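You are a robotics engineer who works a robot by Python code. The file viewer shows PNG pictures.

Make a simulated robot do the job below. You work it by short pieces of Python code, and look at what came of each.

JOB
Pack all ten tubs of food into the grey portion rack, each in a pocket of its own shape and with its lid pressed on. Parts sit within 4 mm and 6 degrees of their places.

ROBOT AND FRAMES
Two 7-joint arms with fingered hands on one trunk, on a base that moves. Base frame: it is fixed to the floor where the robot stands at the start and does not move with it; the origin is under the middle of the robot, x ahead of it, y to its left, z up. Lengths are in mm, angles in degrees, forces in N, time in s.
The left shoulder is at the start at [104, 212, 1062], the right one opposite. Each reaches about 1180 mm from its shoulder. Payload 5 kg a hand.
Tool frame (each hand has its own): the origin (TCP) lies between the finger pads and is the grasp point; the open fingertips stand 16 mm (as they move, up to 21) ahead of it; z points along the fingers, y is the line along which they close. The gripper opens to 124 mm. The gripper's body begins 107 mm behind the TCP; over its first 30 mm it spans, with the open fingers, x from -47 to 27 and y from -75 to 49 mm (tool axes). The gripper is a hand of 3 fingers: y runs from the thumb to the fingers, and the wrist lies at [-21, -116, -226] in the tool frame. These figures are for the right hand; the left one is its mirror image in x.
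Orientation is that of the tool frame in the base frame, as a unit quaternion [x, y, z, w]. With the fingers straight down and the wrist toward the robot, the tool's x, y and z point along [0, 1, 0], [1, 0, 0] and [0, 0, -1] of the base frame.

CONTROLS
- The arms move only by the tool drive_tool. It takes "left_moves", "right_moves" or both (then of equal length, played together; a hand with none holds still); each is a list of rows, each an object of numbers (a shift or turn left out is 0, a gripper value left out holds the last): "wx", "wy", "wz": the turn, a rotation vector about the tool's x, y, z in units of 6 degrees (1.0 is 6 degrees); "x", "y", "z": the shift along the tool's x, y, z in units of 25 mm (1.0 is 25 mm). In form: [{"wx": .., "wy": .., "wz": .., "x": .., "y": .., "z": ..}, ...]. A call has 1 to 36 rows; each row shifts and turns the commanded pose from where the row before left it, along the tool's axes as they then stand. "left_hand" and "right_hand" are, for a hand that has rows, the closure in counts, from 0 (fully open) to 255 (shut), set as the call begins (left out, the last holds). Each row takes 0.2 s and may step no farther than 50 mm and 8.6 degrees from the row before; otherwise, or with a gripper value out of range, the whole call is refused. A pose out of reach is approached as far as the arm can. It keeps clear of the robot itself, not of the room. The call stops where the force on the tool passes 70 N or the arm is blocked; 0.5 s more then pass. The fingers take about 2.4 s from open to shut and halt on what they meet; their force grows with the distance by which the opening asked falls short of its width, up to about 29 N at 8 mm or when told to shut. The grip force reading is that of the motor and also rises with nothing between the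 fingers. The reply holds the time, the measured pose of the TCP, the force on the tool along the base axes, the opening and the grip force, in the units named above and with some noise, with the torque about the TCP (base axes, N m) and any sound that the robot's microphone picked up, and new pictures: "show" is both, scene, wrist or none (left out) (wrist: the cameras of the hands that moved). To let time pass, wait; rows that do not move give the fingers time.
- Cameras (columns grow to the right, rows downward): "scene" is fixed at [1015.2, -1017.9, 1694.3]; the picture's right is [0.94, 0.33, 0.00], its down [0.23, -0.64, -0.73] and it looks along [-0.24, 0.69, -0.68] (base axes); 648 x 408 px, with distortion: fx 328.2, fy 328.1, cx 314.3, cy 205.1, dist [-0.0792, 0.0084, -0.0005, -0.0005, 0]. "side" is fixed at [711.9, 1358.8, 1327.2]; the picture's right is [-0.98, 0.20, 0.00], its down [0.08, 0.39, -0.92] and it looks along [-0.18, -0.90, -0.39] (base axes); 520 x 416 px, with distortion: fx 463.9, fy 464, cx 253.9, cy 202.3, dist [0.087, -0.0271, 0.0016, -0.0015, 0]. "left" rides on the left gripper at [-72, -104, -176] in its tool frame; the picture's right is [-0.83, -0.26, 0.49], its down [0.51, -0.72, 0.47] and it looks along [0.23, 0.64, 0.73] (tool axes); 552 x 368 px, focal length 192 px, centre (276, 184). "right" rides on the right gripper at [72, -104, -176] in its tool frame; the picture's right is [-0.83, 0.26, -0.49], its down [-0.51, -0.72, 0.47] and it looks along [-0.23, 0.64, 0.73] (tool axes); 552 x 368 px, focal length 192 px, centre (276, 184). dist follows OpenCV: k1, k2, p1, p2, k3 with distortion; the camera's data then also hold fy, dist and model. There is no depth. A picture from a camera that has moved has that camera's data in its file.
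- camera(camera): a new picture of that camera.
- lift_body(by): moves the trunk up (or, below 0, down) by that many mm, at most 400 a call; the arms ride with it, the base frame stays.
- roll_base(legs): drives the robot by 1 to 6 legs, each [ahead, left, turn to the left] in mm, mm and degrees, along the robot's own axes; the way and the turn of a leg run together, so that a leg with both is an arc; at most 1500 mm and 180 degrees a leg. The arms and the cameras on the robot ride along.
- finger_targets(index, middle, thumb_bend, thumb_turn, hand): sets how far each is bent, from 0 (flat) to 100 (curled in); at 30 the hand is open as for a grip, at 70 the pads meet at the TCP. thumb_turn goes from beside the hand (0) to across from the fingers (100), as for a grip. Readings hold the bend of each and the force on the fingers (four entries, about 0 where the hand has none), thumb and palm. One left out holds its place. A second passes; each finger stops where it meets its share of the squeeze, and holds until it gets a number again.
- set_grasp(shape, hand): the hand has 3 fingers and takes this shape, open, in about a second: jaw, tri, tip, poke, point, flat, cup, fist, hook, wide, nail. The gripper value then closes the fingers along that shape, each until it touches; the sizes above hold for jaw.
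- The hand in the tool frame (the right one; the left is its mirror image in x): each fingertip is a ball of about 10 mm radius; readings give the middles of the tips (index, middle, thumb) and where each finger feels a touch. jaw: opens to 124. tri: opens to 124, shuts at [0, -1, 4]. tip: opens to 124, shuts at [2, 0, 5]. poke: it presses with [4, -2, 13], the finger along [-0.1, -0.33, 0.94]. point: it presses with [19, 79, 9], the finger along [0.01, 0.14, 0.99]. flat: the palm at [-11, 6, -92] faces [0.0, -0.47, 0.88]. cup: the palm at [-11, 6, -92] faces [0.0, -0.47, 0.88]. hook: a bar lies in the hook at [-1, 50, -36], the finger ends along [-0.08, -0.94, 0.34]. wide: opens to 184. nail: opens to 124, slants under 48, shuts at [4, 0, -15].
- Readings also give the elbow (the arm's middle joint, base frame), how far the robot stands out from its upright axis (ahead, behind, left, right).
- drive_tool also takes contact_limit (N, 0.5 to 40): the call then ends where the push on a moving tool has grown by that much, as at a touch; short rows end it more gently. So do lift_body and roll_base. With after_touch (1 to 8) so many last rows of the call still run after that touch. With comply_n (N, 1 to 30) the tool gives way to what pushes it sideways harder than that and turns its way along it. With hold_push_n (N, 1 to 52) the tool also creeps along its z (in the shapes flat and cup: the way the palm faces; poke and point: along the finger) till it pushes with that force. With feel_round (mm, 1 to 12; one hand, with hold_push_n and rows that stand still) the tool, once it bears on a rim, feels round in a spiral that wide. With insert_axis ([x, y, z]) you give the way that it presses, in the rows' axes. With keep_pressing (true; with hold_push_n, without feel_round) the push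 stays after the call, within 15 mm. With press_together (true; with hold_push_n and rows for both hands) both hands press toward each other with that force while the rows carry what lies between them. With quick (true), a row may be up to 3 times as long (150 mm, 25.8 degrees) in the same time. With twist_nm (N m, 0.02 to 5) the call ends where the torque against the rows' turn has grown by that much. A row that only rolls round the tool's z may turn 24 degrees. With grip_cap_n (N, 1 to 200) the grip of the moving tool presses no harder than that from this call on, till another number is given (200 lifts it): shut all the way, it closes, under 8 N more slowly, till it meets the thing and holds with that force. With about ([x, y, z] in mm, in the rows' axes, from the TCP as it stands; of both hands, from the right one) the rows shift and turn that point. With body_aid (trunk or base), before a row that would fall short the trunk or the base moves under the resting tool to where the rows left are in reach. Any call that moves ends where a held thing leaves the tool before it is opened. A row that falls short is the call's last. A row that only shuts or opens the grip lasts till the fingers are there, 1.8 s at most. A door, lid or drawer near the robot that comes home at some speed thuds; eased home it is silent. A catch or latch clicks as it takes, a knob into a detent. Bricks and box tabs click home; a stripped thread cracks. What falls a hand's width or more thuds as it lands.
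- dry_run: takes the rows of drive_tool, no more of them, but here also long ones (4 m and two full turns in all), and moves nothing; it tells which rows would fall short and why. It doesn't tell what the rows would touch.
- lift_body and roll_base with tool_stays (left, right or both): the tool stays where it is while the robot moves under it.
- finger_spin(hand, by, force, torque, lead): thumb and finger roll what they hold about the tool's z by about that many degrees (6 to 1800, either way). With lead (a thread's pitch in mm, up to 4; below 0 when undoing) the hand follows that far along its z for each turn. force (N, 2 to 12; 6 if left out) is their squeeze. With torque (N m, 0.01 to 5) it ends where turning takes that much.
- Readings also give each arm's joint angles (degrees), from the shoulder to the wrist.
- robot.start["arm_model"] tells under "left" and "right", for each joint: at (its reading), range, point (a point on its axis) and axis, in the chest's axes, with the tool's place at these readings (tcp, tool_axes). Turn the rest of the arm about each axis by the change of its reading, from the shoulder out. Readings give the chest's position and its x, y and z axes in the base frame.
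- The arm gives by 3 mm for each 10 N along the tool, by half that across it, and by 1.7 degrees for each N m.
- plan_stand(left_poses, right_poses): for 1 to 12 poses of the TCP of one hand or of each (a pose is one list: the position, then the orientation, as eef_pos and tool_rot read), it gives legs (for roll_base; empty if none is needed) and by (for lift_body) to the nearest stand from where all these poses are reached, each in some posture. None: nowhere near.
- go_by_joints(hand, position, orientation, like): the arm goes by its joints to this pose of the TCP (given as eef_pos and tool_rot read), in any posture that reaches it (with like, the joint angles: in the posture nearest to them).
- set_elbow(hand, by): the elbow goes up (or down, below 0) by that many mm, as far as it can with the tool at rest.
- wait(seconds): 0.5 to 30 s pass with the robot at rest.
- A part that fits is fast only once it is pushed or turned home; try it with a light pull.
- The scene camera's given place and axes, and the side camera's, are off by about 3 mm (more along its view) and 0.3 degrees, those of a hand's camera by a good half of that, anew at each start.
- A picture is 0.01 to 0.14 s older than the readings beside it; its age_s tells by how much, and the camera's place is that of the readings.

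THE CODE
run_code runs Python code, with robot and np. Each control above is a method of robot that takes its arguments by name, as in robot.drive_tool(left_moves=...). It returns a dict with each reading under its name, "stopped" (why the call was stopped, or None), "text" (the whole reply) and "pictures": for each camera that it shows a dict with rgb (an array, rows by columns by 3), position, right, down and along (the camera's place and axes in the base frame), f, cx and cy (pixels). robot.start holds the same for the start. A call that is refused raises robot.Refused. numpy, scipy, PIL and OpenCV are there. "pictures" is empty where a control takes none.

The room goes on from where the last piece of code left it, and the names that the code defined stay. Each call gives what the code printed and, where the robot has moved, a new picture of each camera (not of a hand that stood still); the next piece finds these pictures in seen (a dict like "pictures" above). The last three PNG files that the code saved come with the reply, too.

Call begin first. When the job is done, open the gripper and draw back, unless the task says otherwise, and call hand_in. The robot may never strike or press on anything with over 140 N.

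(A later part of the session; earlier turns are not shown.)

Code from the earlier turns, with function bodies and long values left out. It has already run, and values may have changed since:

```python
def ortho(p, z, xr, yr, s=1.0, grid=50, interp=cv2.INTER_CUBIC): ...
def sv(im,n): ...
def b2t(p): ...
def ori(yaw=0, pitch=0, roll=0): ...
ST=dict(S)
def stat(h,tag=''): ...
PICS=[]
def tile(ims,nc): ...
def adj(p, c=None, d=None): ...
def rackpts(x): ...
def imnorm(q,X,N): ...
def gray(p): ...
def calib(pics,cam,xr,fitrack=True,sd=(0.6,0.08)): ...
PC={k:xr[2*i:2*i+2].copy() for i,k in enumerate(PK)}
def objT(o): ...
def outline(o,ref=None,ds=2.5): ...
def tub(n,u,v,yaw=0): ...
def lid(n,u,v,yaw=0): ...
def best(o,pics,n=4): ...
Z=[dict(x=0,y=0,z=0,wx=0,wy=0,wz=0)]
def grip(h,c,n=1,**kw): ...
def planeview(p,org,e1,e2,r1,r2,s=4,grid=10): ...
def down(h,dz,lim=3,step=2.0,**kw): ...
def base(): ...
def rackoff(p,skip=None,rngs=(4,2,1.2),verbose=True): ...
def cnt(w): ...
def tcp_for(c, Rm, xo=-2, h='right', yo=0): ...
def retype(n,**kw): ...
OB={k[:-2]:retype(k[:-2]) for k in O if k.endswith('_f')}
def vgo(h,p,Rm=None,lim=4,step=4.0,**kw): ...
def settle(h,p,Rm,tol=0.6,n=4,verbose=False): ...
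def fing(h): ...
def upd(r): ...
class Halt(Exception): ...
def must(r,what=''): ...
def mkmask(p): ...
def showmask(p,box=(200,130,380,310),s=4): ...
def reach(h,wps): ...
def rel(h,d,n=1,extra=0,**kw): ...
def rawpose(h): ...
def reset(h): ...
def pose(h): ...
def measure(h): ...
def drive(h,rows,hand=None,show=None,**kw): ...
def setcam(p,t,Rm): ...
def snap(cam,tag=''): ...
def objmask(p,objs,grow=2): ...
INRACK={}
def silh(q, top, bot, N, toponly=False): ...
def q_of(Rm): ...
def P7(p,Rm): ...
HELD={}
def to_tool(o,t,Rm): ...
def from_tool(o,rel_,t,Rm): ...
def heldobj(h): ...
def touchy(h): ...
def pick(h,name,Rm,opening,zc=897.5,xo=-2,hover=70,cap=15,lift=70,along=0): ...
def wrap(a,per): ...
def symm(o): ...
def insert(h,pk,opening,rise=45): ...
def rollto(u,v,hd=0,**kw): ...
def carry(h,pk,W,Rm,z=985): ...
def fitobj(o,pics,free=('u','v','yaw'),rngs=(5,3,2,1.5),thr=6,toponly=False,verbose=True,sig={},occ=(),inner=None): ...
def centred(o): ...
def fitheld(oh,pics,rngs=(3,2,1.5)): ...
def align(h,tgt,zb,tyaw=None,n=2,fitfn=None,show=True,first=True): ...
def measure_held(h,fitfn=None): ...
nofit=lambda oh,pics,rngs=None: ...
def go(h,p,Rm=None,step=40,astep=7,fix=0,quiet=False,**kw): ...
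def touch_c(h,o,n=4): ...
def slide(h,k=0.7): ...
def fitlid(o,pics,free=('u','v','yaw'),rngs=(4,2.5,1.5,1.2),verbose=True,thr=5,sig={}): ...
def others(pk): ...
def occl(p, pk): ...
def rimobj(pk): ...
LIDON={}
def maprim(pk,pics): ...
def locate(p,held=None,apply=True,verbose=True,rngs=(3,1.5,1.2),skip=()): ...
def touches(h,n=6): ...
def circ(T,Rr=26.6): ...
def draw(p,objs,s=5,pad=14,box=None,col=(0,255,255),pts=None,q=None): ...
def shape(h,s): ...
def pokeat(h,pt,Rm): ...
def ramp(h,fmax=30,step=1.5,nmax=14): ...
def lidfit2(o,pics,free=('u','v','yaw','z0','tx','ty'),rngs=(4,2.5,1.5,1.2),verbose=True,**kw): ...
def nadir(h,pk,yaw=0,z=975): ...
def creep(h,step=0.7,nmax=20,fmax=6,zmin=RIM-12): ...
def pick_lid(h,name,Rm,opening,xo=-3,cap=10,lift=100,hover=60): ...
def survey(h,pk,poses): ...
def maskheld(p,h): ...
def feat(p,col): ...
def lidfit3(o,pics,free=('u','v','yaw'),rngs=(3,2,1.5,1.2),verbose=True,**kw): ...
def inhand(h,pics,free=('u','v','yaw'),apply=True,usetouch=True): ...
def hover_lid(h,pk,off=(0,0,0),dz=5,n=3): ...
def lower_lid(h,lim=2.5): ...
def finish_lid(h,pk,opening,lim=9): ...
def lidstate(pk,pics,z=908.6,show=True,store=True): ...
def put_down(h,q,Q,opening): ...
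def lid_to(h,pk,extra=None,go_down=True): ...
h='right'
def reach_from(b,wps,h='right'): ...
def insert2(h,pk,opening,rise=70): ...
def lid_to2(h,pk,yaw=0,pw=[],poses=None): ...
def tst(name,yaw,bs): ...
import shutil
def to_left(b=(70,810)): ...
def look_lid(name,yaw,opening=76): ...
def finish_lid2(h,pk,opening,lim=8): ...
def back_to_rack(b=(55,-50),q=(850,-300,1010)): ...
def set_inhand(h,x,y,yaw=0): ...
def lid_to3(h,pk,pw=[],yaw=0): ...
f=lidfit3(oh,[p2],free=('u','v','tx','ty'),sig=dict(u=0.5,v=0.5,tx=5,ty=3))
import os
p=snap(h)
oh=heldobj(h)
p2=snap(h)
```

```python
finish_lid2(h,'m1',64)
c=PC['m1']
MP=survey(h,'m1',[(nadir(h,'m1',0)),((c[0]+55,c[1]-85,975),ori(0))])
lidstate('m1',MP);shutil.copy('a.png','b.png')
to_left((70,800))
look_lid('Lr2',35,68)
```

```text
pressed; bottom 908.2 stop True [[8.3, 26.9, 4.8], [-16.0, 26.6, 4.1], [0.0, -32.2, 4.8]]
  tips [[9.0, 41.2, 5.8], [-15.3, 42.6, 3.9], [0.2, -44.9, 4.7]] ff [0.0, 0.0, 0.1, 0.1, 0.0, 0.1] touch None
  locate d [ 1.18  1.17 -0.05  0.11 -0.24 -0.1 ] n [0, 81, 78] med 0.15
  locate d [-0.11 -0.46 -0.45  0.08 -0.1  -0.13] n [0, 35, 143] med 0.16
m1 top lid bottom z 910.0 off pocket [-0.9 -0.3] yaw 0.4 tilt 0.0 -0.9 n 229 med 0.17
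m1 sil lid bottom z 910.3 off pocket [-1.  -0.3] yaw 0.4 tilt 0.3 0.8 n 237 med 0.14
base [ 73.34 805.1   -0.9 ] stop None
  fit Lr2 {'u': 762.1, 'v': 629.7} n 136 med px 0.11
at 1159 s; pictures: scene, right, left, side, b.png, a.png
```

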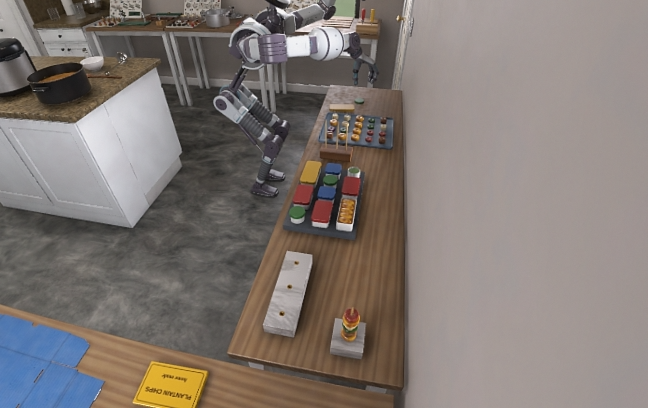

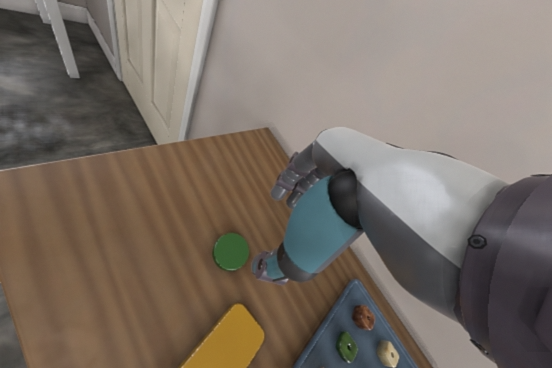

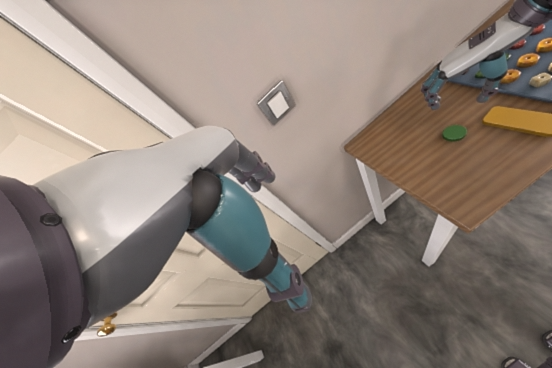

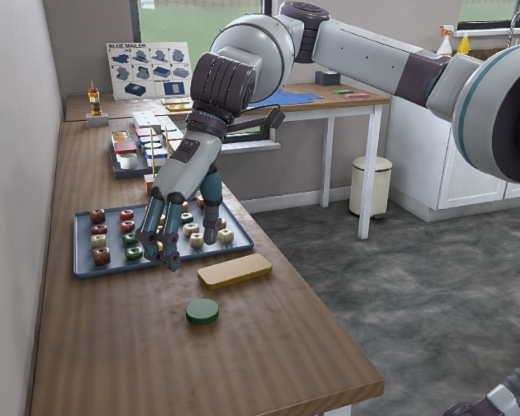

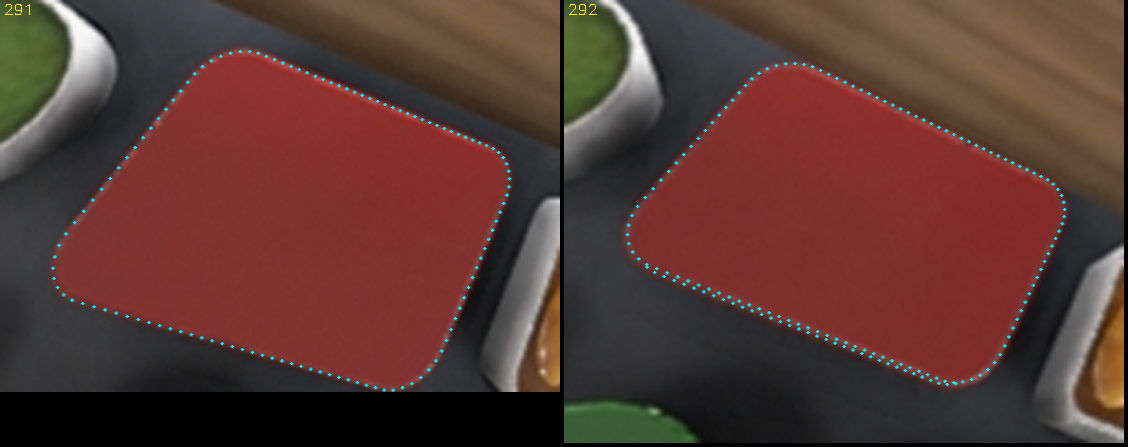

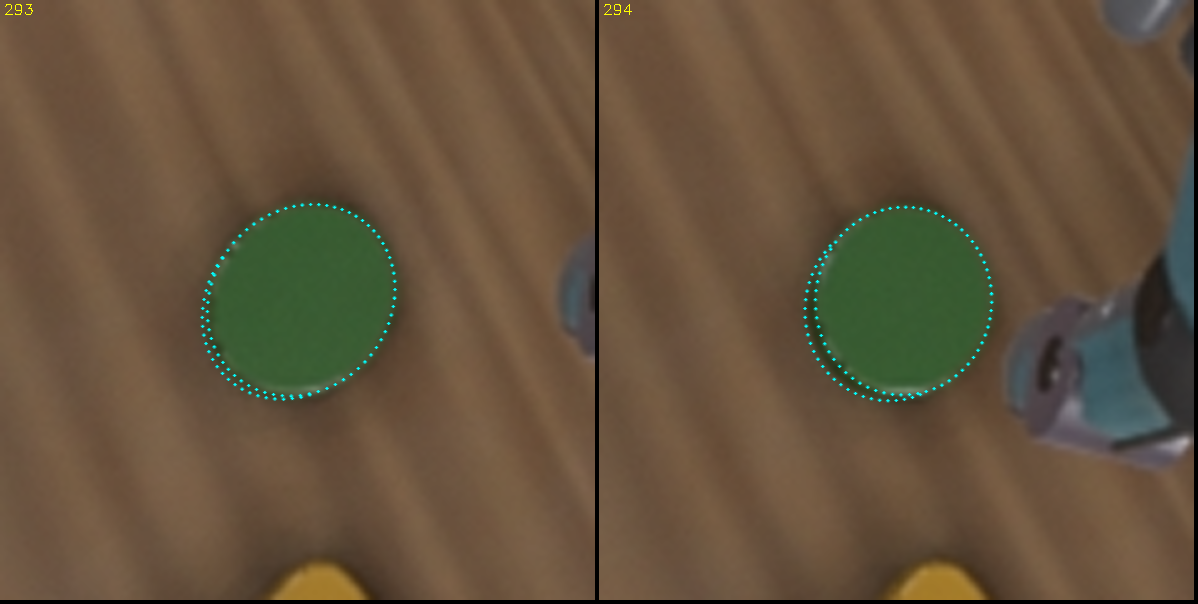

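```python
OB['Lr2']=fitlid(OB['Lr2'],[PICS[-1]])
pick_lid(h,'Lr2',ori(35),68,xo=-0.5,cap=8,lift=40)
pw=[PICS[-1]]
for k in range(3):
    T=touches(h,8);print(np.round(T,1).tolist(),circ(T)[0],ST[h+'_grip_width'],ST['clock'])
    upd(robot.wait(seconds=4))
pw.append(snap(h))
m=inhand(h,pw)
```

```text
fit Lr2 {'u': 761.9, 'v': 629.7} n 68 med px 0.07
  fit Lr2 {'u': 761.4, 'v': 630.2} n 52 med px 0.15
 right p [761.3 629.  876.7] ypr [35.1 -0.   0. ] F [-0.1  0.   0.4] w 68.2 gf 0.0 stop stopped in row 15 (right hand): the force on the tool changed by as much as was asked; the commanded pose now lies on the row's line, as far along as the tool got
  tips [[9.4, 43.0, 4.7], [-16.1, 44.0, 4.7], [0.4, -44.6, 3.9]] ff [0.1, 0.1, 0.0, 0.0, 0.2, 0.0] touch None
  fit Lr2 {'u': 761.8, 'v': 630.0} n 34 med px 0.16
  tips [[8.9, 30.7, 4.9], [-15.7, 29.0, 4.4], [0.1, -35.8, 3.9]] ff [5.3, 2.1, 0.1, 0.1, 7.3, 0.1] touch [[6.7, 24.3, 5.7], [-13.2, 20.8, 6.0], [1.2, -28.1, 6.1]]
  touch centre,width (np.float64(-2.7750000000000004), np.float64(50.650000000000006))
 right p [761.2 629.6 916.9] ypr [35.  0.  0.] F [ 0.4 -0.6  0.4] w 42.3 gf 8.7 stop None
  tips [[8.9, 30.7, 4.9], [-15.7, 29.0, 4.4], [0.1, -35.8, 3.9]] ff [5.7, 1.9, 0.1, 0.0, 7.6, 0.0] touch [[8.2, 23.4, 4.9], [-13.0, 21.3, 6.6], [0.3, -28.4, 6.8]]
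[[7.3, 23.7, 5.9], [-12.8, 20.8, 5.9], [1.3, -28.6, 6.1]] [ 0.85 -2.04] 42.7 1173.0
[[7.0, 23.8, 6.1], [-12.2, 21.2, 5.9], [1.2, -29.3, 6.0]] [ 0.59 -2.3 ] 43.5 1179.4
[[7.5, 23.9, 5.8], [-13.0, 21.0, 5.5], [1.2, -27.7, 6.0]] [ 0.85 -1.54] 43.2 1186.1
  in hand, pic 297 [ 0.71 -2.07 16.   35.1 ] n 22 med 0.09
  in hand, pic 298 [ 0.66 -2.01 16.   35.1 ] n 23 med 0.15
  touches [[6.7, 23.9, 5.9], [-12.9, 20.9, 4.5], [1.1, -27.9, 5.9]]
  y vision -2.04 touch -1.75
at 1192 s; pictures: scene, right, side, a.png
```

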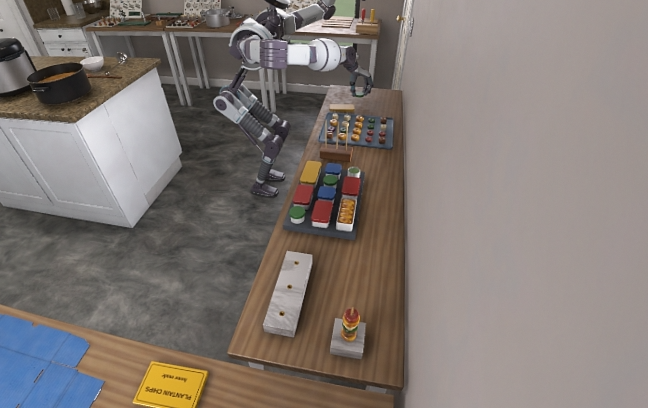

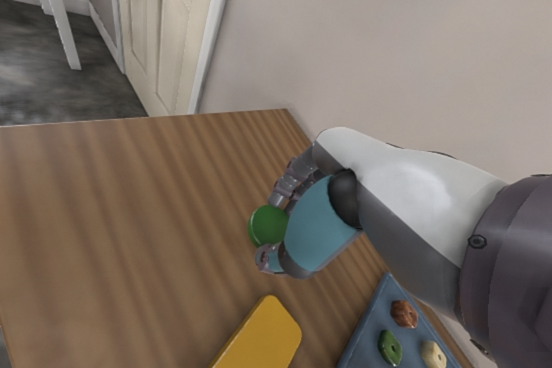

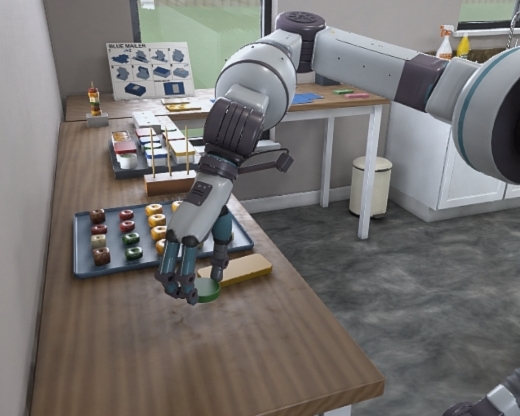

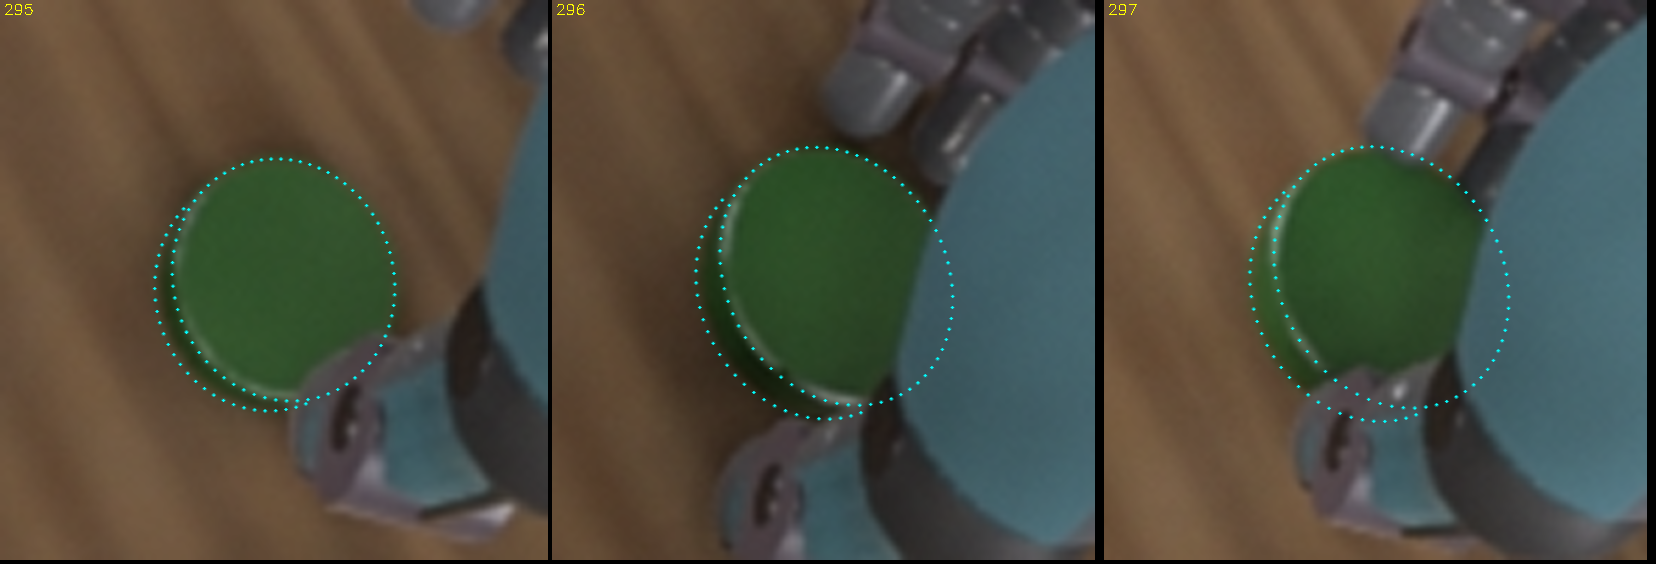

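```python
back_to_rack((65,60),(850,-240,1020))
lid_to2(h,'r1',0,pw)
```

```text
base [ 64.64 103.48  -1.5 ] stop None
  tips [[8.5, 31.4, 4.8], [-16.0, 29.3, 5.4], [-0.4, -36.3, 4.7]] ff [5.8, 2.0, 0.0, 0.0, 7.2, 0.0] touch [[6.7, 23.9, 6.1], [-13.3, 20.8, 5.7], [0.2, -27.4, 6.1]]
  locate d [-0.24  1.18 -0.9   0.09 -0.11 -0.13] n [0, 39, 304] med 0.16
  locate d [ 0.81  0.28 -0.65  0.01 -0.35 -0.2 ] n [0, 95, 79] med 0.17
  locate d [ 0.92  0.44  0.22  0.06 -0.12  0.12] n [0, 49, 139] med 0.12
r1 off [-1.  -0.1  0. ] n 64 med 0.24
r1 off [-1.3 -0.3  0. ] n 44 med 0.11
r1 off [-1.2 -0.2  0. ] n 108 med 0.24
  in hand, pic 297 [ 0.71 -2.07 16.   35.1 ] n 22 med 0.09
  in hand, pic 298 [ 0.66 -2.01 16.   35.1 ] n 23 med 0.15
  in hand, pic 300 [ 0.64 -2.01 16.   35.1 ] n 25 med 0.07
  in hand, pic 301 [ 0.75 -1.89 16.   35.1 ] n 25 med 0.15
  touches [[7.3, 23.8, 5.9], [-13.5, 20.9, 5.9], [1.5, -28.2, 5.9]]
  y vision -2.01 touch -1.79
  locate d [ 1.76  1.9  -1.46  0.12 -0.05 -0.1 ] n [0, 7, 195] med 0.14
  in hand [ 0.7 -1.9  6.8] touch [-2.8 50.8] err [  2.5   2.1 -34.9]
  locate d [ 0.71  0.24 -0.82  0.12  0.08 -0.  ] n [0, 8, 201] med 0.13
  in hand [ 0.7 -1.9  6.8] touch [-2.6 50.4] err [  0.1   0.5 -34.8]
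  locate d [ 0.39  0.36 -0.18 -0.13 -0.04 -0.08] n [0, 8, 202] med 0.13
  in hand [ 0.7 -1.9  6.8] touch [-2.5 50.4] err [  0.4   0.3 -34.9]
  in hand, pic 304 [ 1.04 -2.28 16.   35.1 ] n 25 med 0.18
  touches [[6.8, 23.9, 5.9], [-13.0, 20.8, 6.3], [1.0, -27.9, 5.9]]
at 1212 s; pictures: scene, right, left, side, a.png
```

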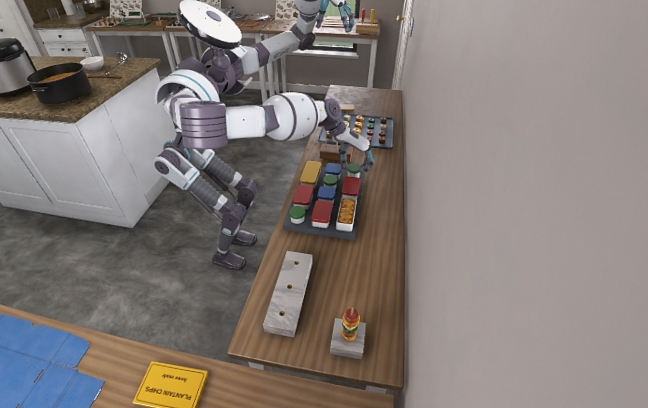

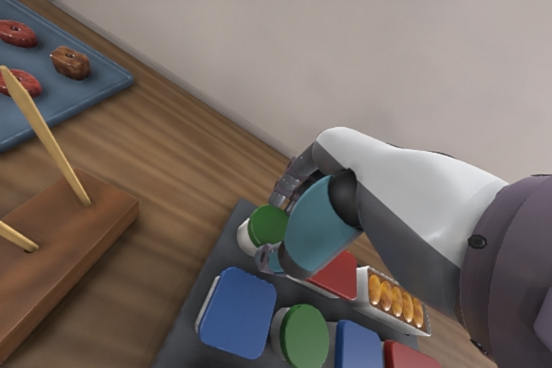

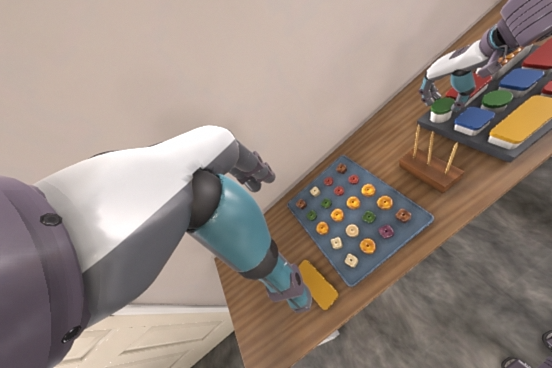

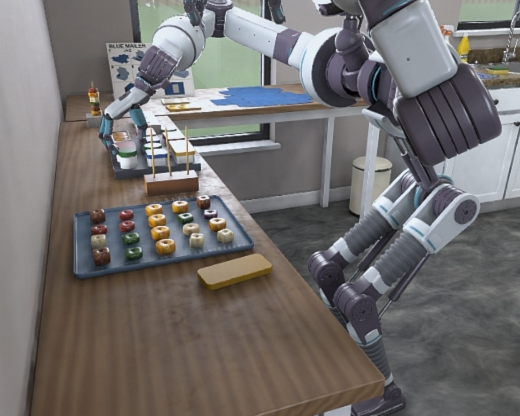

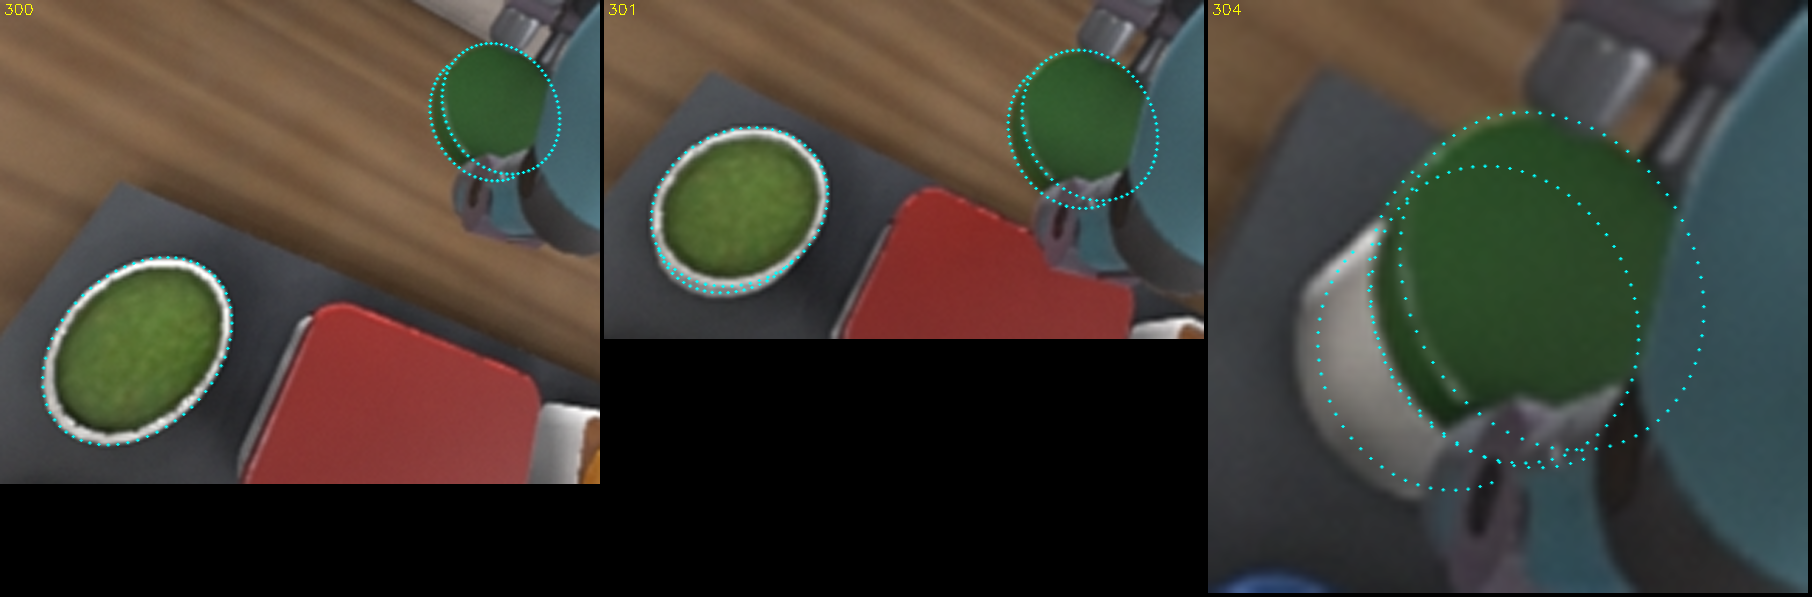

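```python
ST.pop('heard',None)
z=lower_lid(h,lim=3);print('heard',ST.get('heard'));stat(h);fing(h)
p2=snap(h);locate(p2,held=heldobj(h),skip=('r1',));oh=heldobj(h);print({k:round(float(oh[k]),1) for k in('u','v','z0','tx','ty')},INRACK['r1']['u'],INRACK['r1']['v'])
sv(draw(p2,[heldobj(h)],-700,24),'a.png')
```

```text
>> heard: snap
  lid bottom 909.7 stop True F [0.6 0.5 0.9] T [ 0.01 -0.    0.02] [[7.1, 24.4, 6.5], [-11.6, 21.1, 6.2], [1.1, -28.4, 5.8]]
heard snap
 right p [ 810.7 -101.9  925.7] ypr [ 0.1  0.  -0. ] F [0.6 0.5 0.9] w 43.1 gf 8.1 stop stopped in row 20 (right hand): the force on the tool changed by as much as was asked; the commanded pose now lies on the row's line, as far along as the tool got
  tips [[8.0, 30.0, 4.5], [-14.8, 27.9, 4.9], [-0.4, -36.3, 4.7]] ff [5.6, 3.0, 0.1, 0.0, 7.6, 0.0] touch [[7.1, 24.4, 6.5], [-11.6, 21.1, 6.2], [1.1, -28.4, 5.8]]
  locate d [ 1.8   1.49 -1.1   0.15  0.08 -0.05] n [0, 9, 191] med 0.15
{'u': 810.5, 'v': -99.7, 'z0': 908.6, 'tx': 0.1, 'ty': 0.1} 809.8861991742331 -99.07309029922021
at 1217 s; pictures: scene, right, side, a.png
```

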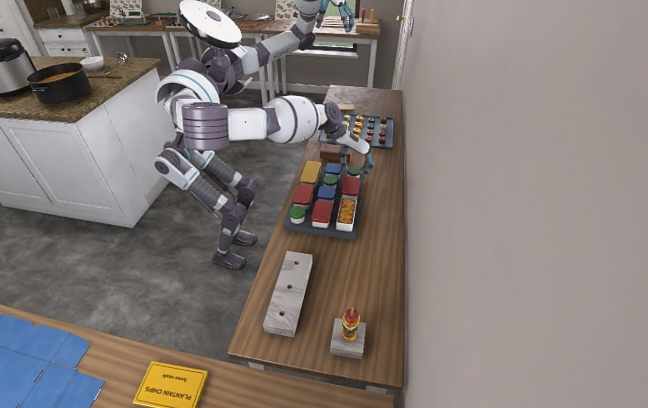

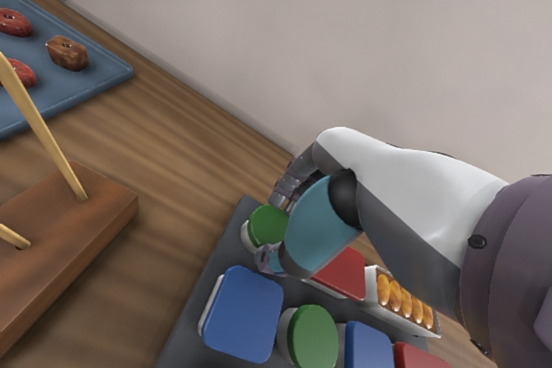

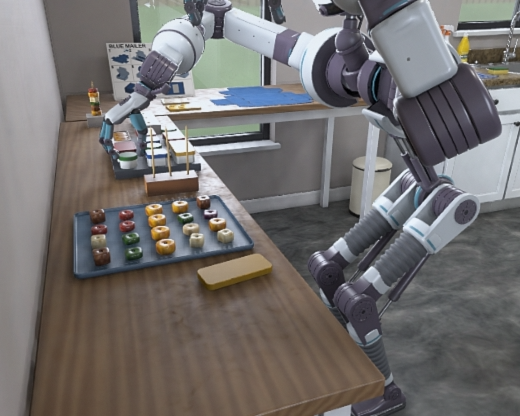

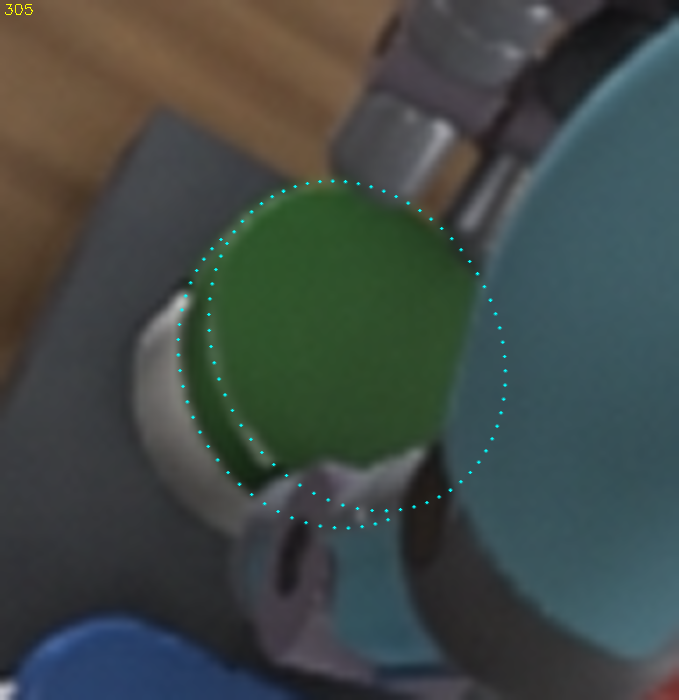

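```python
finish_lid2(h,'r1',55,lim=7)
c=PC['r1']
MP=survey(h,'r1',[(nadir(h,'r1',0)),((c[0]+55,c[1]-85,975),ori(0))])
lidstate('r1',MP);shutil.copy('a.png','b.png')
to_left((50,680))
look_lid('Ll1',100,72)
sv(ortho(PICS[-1],872,(580,800),(420,640),3,grid=20),'c.png')
```

```text
pressed; bottom 909.6 stop True [[6.5, 24.0, 5.6], [-12.1, 20.8, 4.9], [1.4, -29.2, 5.6]]
  tips [[9.2, 37.4, 5.6], [-16.4, 36.6, 5.5], [0.2, -39.9, 3.4]] ff [0.0, 0.1, 0.0, 0.0, 0.0, 0.0] touch None
  locate d [ 0.54  0.97 -0.54  0.07 -0.36 -0.17] n [0, 94, 78] med 0.19
  locate d [ 0.58  1.65  0.4   0.28 -0.18 -0.15] n [0, 44, 143] med 0.13
r1 top lid bottom z 909.9 off pocket [-0.6 -0.6] yaw 0.0 tilt 1.0 -4.5 n 135 med 0.16
r1 sil lid bottom z 910.8 off pocket [-1.2 -1.1] yaw 0.0 tilt -3.2 1.0 n 140 med 0.16
base [ 53.41 671.36  -2.  ] stop None
  fit Ll1 {'u': 675.7, 'v': 527.3, 'yaw': 99.9} n 244 med px 0.20
at 1236 s; pictures: scene, right, left, side, b.png, a.png, c.png
```

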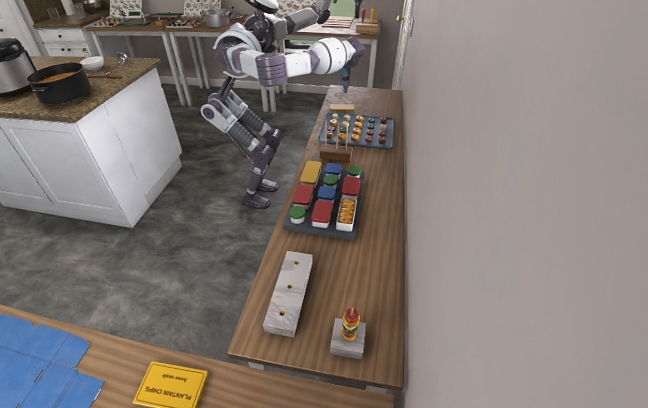

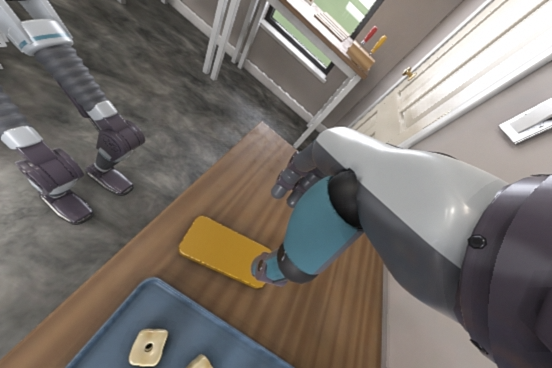

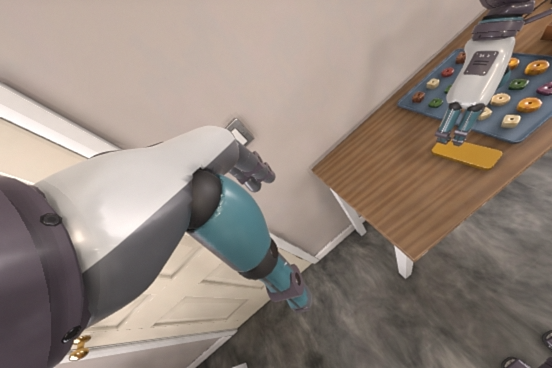

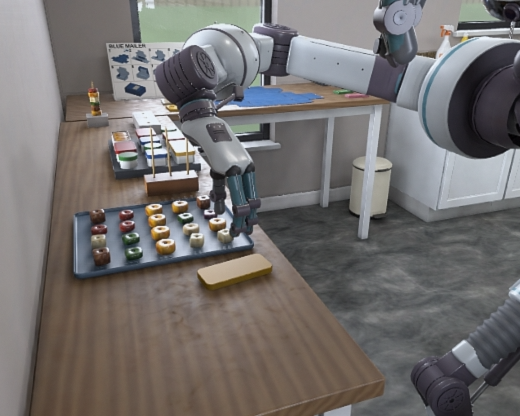

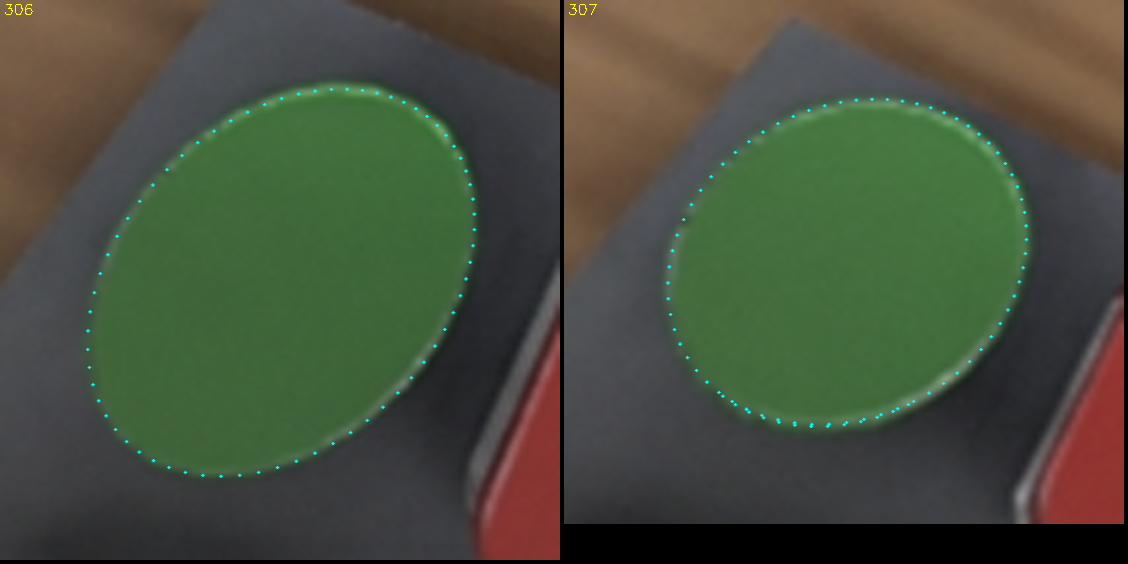

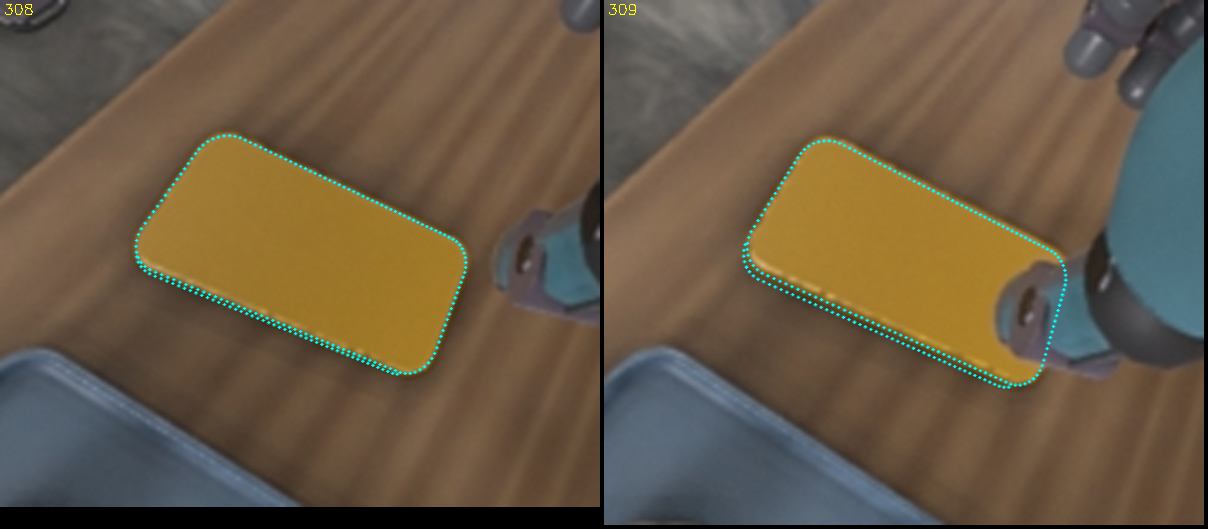

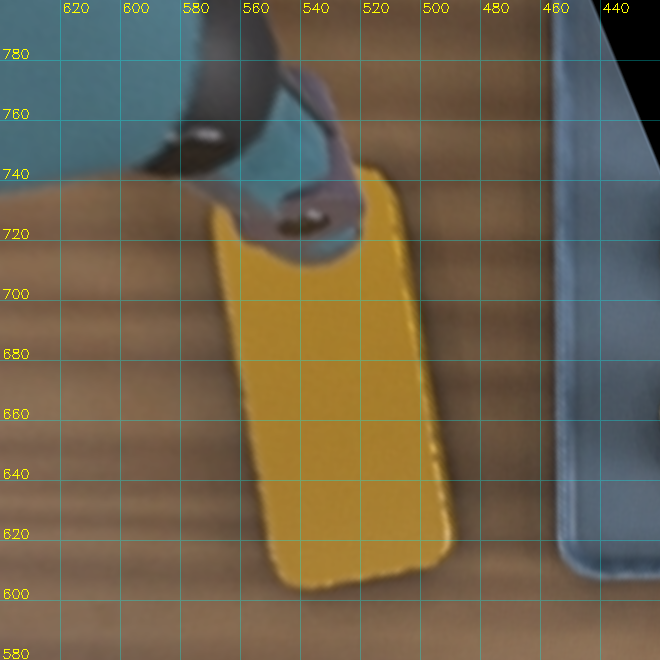

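```python
print(b2t(ST[h+'_elbow']))
OB['Ll1']=fitlid(OB['Ll1'],[PICS[-1]])
pick_lid(h,'Ll1',ori(OB['Ll1']['yaw']),73,xo=-2)
pw=[PICS[-1]];must(go(h,(760,600,990),ori(50),quiet=True));pw.append(snap(h))
m=inhand(h,pw)
```

```text
[ 439.47   96.55 1216.5 ]
  fit Ll1 {'u': 675.8, 'v': 527.2, 'yaw': 100.0} n 86 med px 0.11
  fit Ll1 {'u': 676.6, 'v': 527.9, 'yaw': 102.8} n 60 med px 0.36
 right p [673.9 527.1 877.2] ypr [100.   0.   0.] F [ 0.2 -0.1 -0.4] w 73.0 gf 0.0 stop stopped in row 19 (right hand): the force on the tool changed by as much as was asked; the commanded pose now lies on the row's line, as far along as the tool got
  tips [[8.9, 46.6, 4.7], [-15.5, 46.1, 5.1], [0.3, -47.3, 4.6]] ff [0.1, 0.0, 0.0, 0.1, 0.4, 0.1] touch [None, None, [5.3, -52.4, 16.8]]
  fit Ll1 {'u': 676.3, 'v': 524.5, 'yaw': 100.2} n 45 med px 0.05
  tips [[8.9, 34.5, 4.8], [-15.7, 34.6, 4.8], [0.1, -41.2, 2.9]] ff [5.5, 4.0, 0.0, 0.0, 10.5, 0.0] touch [[8.7, 27.8, 4.6], [-14.9, 26.7, 5.2], [-0.1, -33.0, 4.7]]
  touch centre,width (np.float64(-2.875), np.float64(60.25))
 right p [674.3 526.8 976.1] ypr [100.    0.    0.1] F [0.6 0.4 0. ] w 53.4 gf 10.0 stop None
  tips [[8.9, 34.5, 4.8], [-15.7, 34.6, 4.8], [0.1, -41.2, 2.9]] ff [5.6, 4.0, 0.1, 0.1, 9.6, 0.0] touch [[8.5, 27.8, 5.1], [-15.7, 26.8, 5.0], [0.8, -32.0, 4.2]]
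  in hand, pic 312 [-1.97 -2.48 16.    0.69] n 65 med 0.10
  in hand, pic 313 [-1.98 -2.44 16.    0.55] n 65 med 0.06
  touches [[9.0, 28.1, 4.9], [-15.0, 27.8, 4.7], [-0.2, -31.7, 4.2]]
  y vision -2.46 touch -1.87
at 1253 s; pictures: scene, right, side, a.png
```

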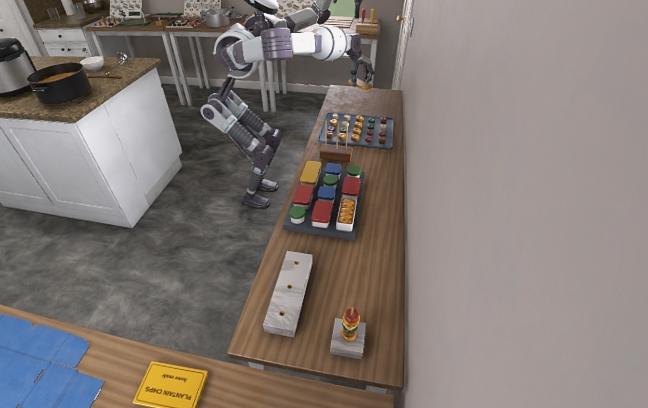

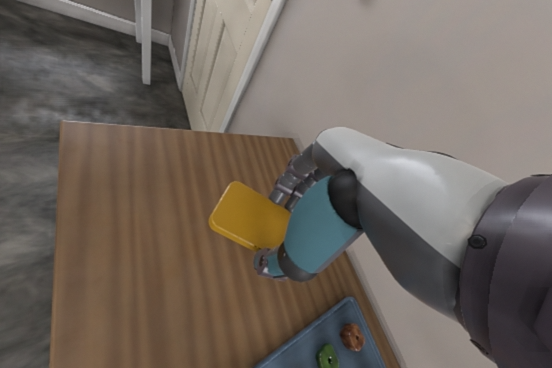

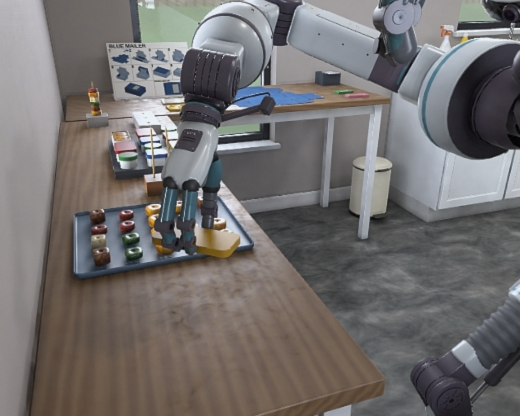

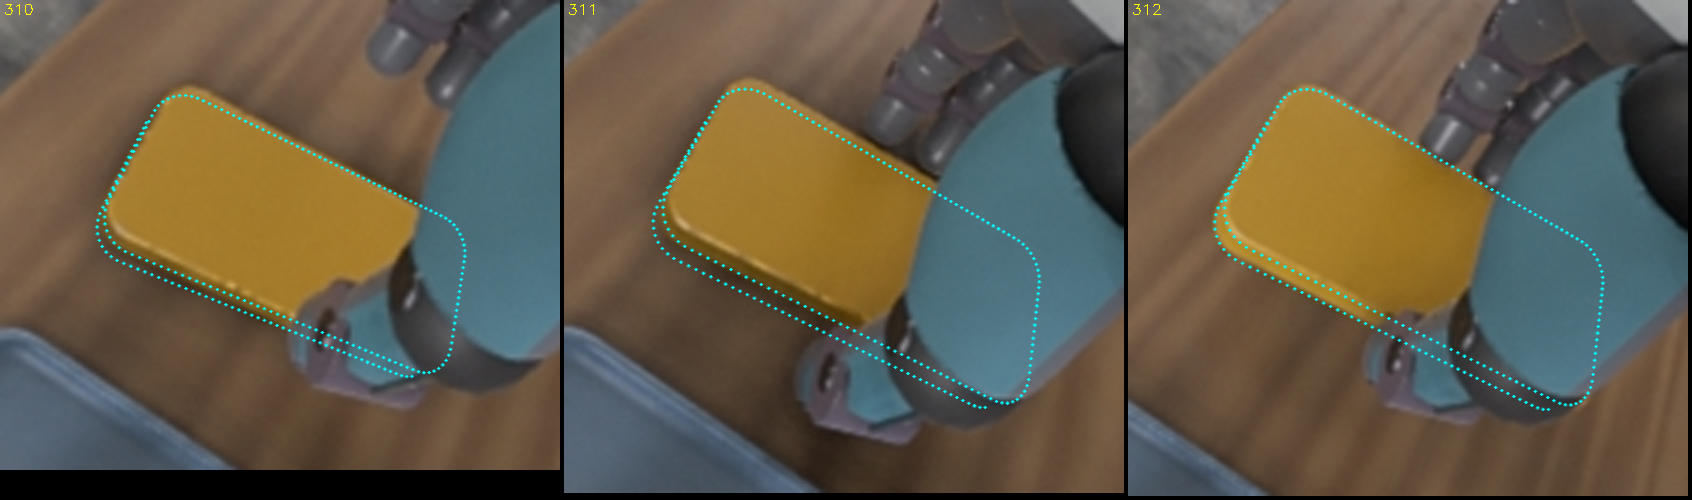

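```python
back_to_rack((65,-90),(850,-320,1020))
lid_to2(h,'l1',0,pw)
print(LIDON['m2']['u'],INRACK['l1']['u'])
```

```text
base [ 71.35 -86.28   1.3 ] stop None
  tips [[8.3, 34.3, 5.5], [-15.7, 34.6, 4.8], [0.5, -41.1, 4.2]] ff [5.6, 4.1, 0.1, 0.0, 9.7, 0.1] touch [[7.9, 26.8, 4.8], [-15.0, 27.0, 5.3], [0.3, -32.1, 4.3]]
  locate d [ 1.46  0.43 -0.17  0.07 -0.16 -0.15] n [0, 22, 275] med 0.17
  locate d [ 0.83 -0.28  0.29 -0.01 -0.14  0.01] n [0, 66, 12] med 0.09
  locate d [-0.9  -0.88  0.23  0.1  -0.01 -0.24] n [0, 34, 83] med 0.20
l1 off [ 0.8 -0.3  0.4] n 144 med 0.11
l1 off [ 0.7 -0.8  0.3] n 99 med 0.11
l1 off [ 0.7 -0.8  0.3] n 237 med 0.11
  in hand, pic 312 [-1.97 -2.48 16.    0.69] n 65 med 0.10
  in hand, pic 313 [-1.98 -2.44 16.    0.55] n 65 med 0.06
  in hand, pic 315 [-2.24 -3.69 16.    1.23] n 58 med 0.10
  in hand, pic 316 [-2.95 -3.44 16.    0.36] n 60 med 0.13
  touches [[7.9, 26.7, 4.9], [-16.0, 27.0, 4.2], [-1.2, -32.6, 4.8]]
  y vision -2.96 touch -2.88
  locate d [ 1.29 -0.05 -0.58  0.09 -0.03  0.06] n [0, 8, 211] med 0.22
  in hand [-2.1 -2.9  6.8] touch [-3.6 60. ] err [ 2.1 -1.3  0.1]
  locate d [ 0.65  0.75 -0.11  0.11 -0.01  0.04] n [0, 9, 220] med 0.23
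  in hand [-2.1 -2.9  6.8] touch [-2.7 59.6] err [0.6 0.8 0. ]
  locate d [ 0.64 -0.15 -0.05 -0.11  0.05 -0.01] n [0, 9, 220] med 0.22
  in hand [-2.1 -2.9  6.8] touch [-3.3 60.2] err [ 0.6 -0.1  0. ]
  in hand, pic 319 [-1.94 -3.64 16.    0.6 ] n 64 med 0.18
  touches [[7.9, 27.0, 5.2], [-14.7, 26.9, 4.0], [-0.1, -32.9, 5.3]]
727.8250983172256 811.1793365434048
at 1274 s; pictures: scene, right, left, side, a.png
```

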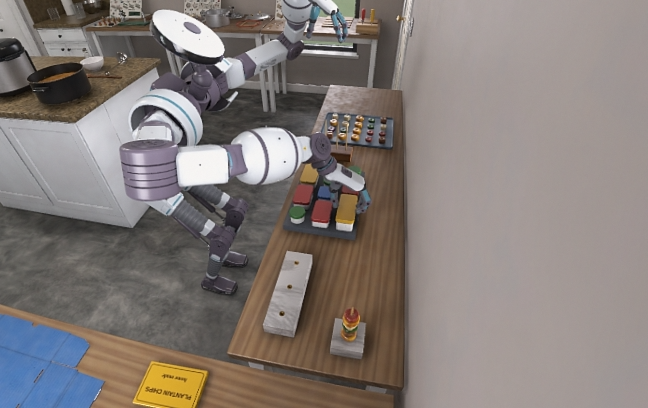

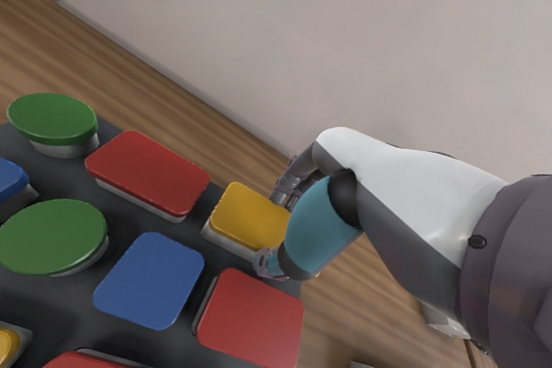

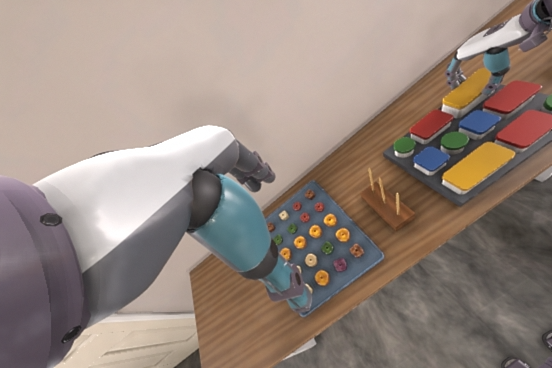

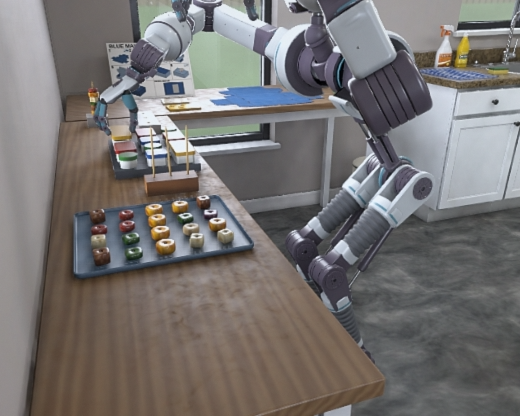

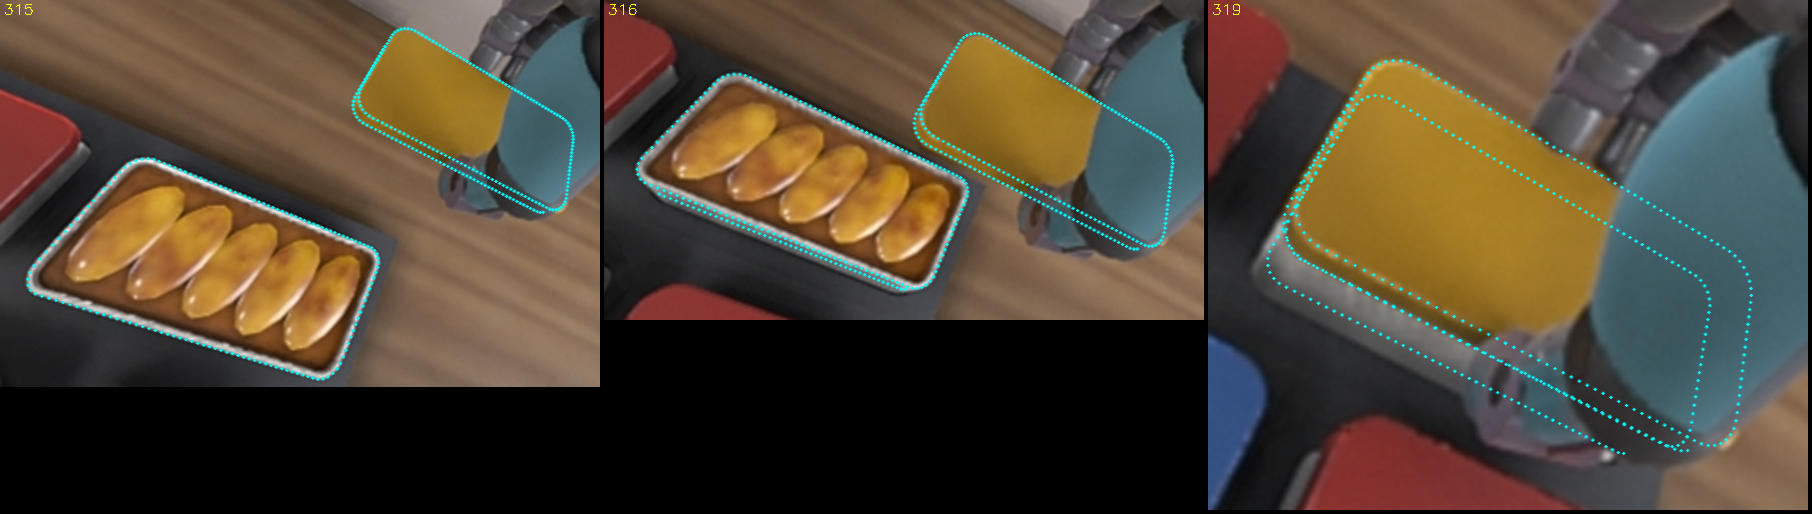

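```python
ST.pop('heard',None)
z=lower_lid(h,lim=3);print('heard',ST.get('heard'));stat(h);fing(h)
p2=snap(h);locate(p2,held=heldobj(h),skip=('l1',));oh=heldobj(h);print({k:round(float(oh[k]),1) for k in('u','v','yaw','z0','tx','ty')},INRACK['l1']['u'],INRACK['l1']['v'])
sv(draw(p2,[heldobj(h)],-800,24),'a.png')
```

```text
>> heard: snap
  lid bottom 909.0 stop True F [0.  1.8 0.5] T [ 0.01 -0.04 -0.04] [[9.0, 28.1, 5.3], [-15.7, 27.3, 5.3], [0.5, -31.9, 4.6]]
heard snap
 right p [ 812.6 -330.4  925. ] ypr [ 0.9  0.  -0.1] F [0.  1.8 0.5] w 53.3 gf 9.8 stop stopped in row 22 (right hand): the force on the tool changed by as much as was asked; the commanded pose now lies on the row's line, as far along as the tool got
  tips [[9.0, 34.7, 4.8], [-16.0, 35.3, 5.1], [-0.2, -41.3, 2.8]] ff [6.3, 3.6, 0.0, 0.0, 9.9, 0.0] touch [[9.0, 28.1, 5.3], [-15.7, 27.3, 5.3], [0.5, -31.9, 4.6]]
  locate d [ 1.02  0.37 -1.   -0.07  0.03 -0.05] n [0, 9, 201] med 0.19
{'u': 810.7, 'v': -332.3, 'yaw': 0.2, 'z0': 908.0, 'tx': -0.1, 'ty': 0.0} 811.1793365434048 -332.0211983518413
at 1279 s; pictures: scene, right, side, a.png
```

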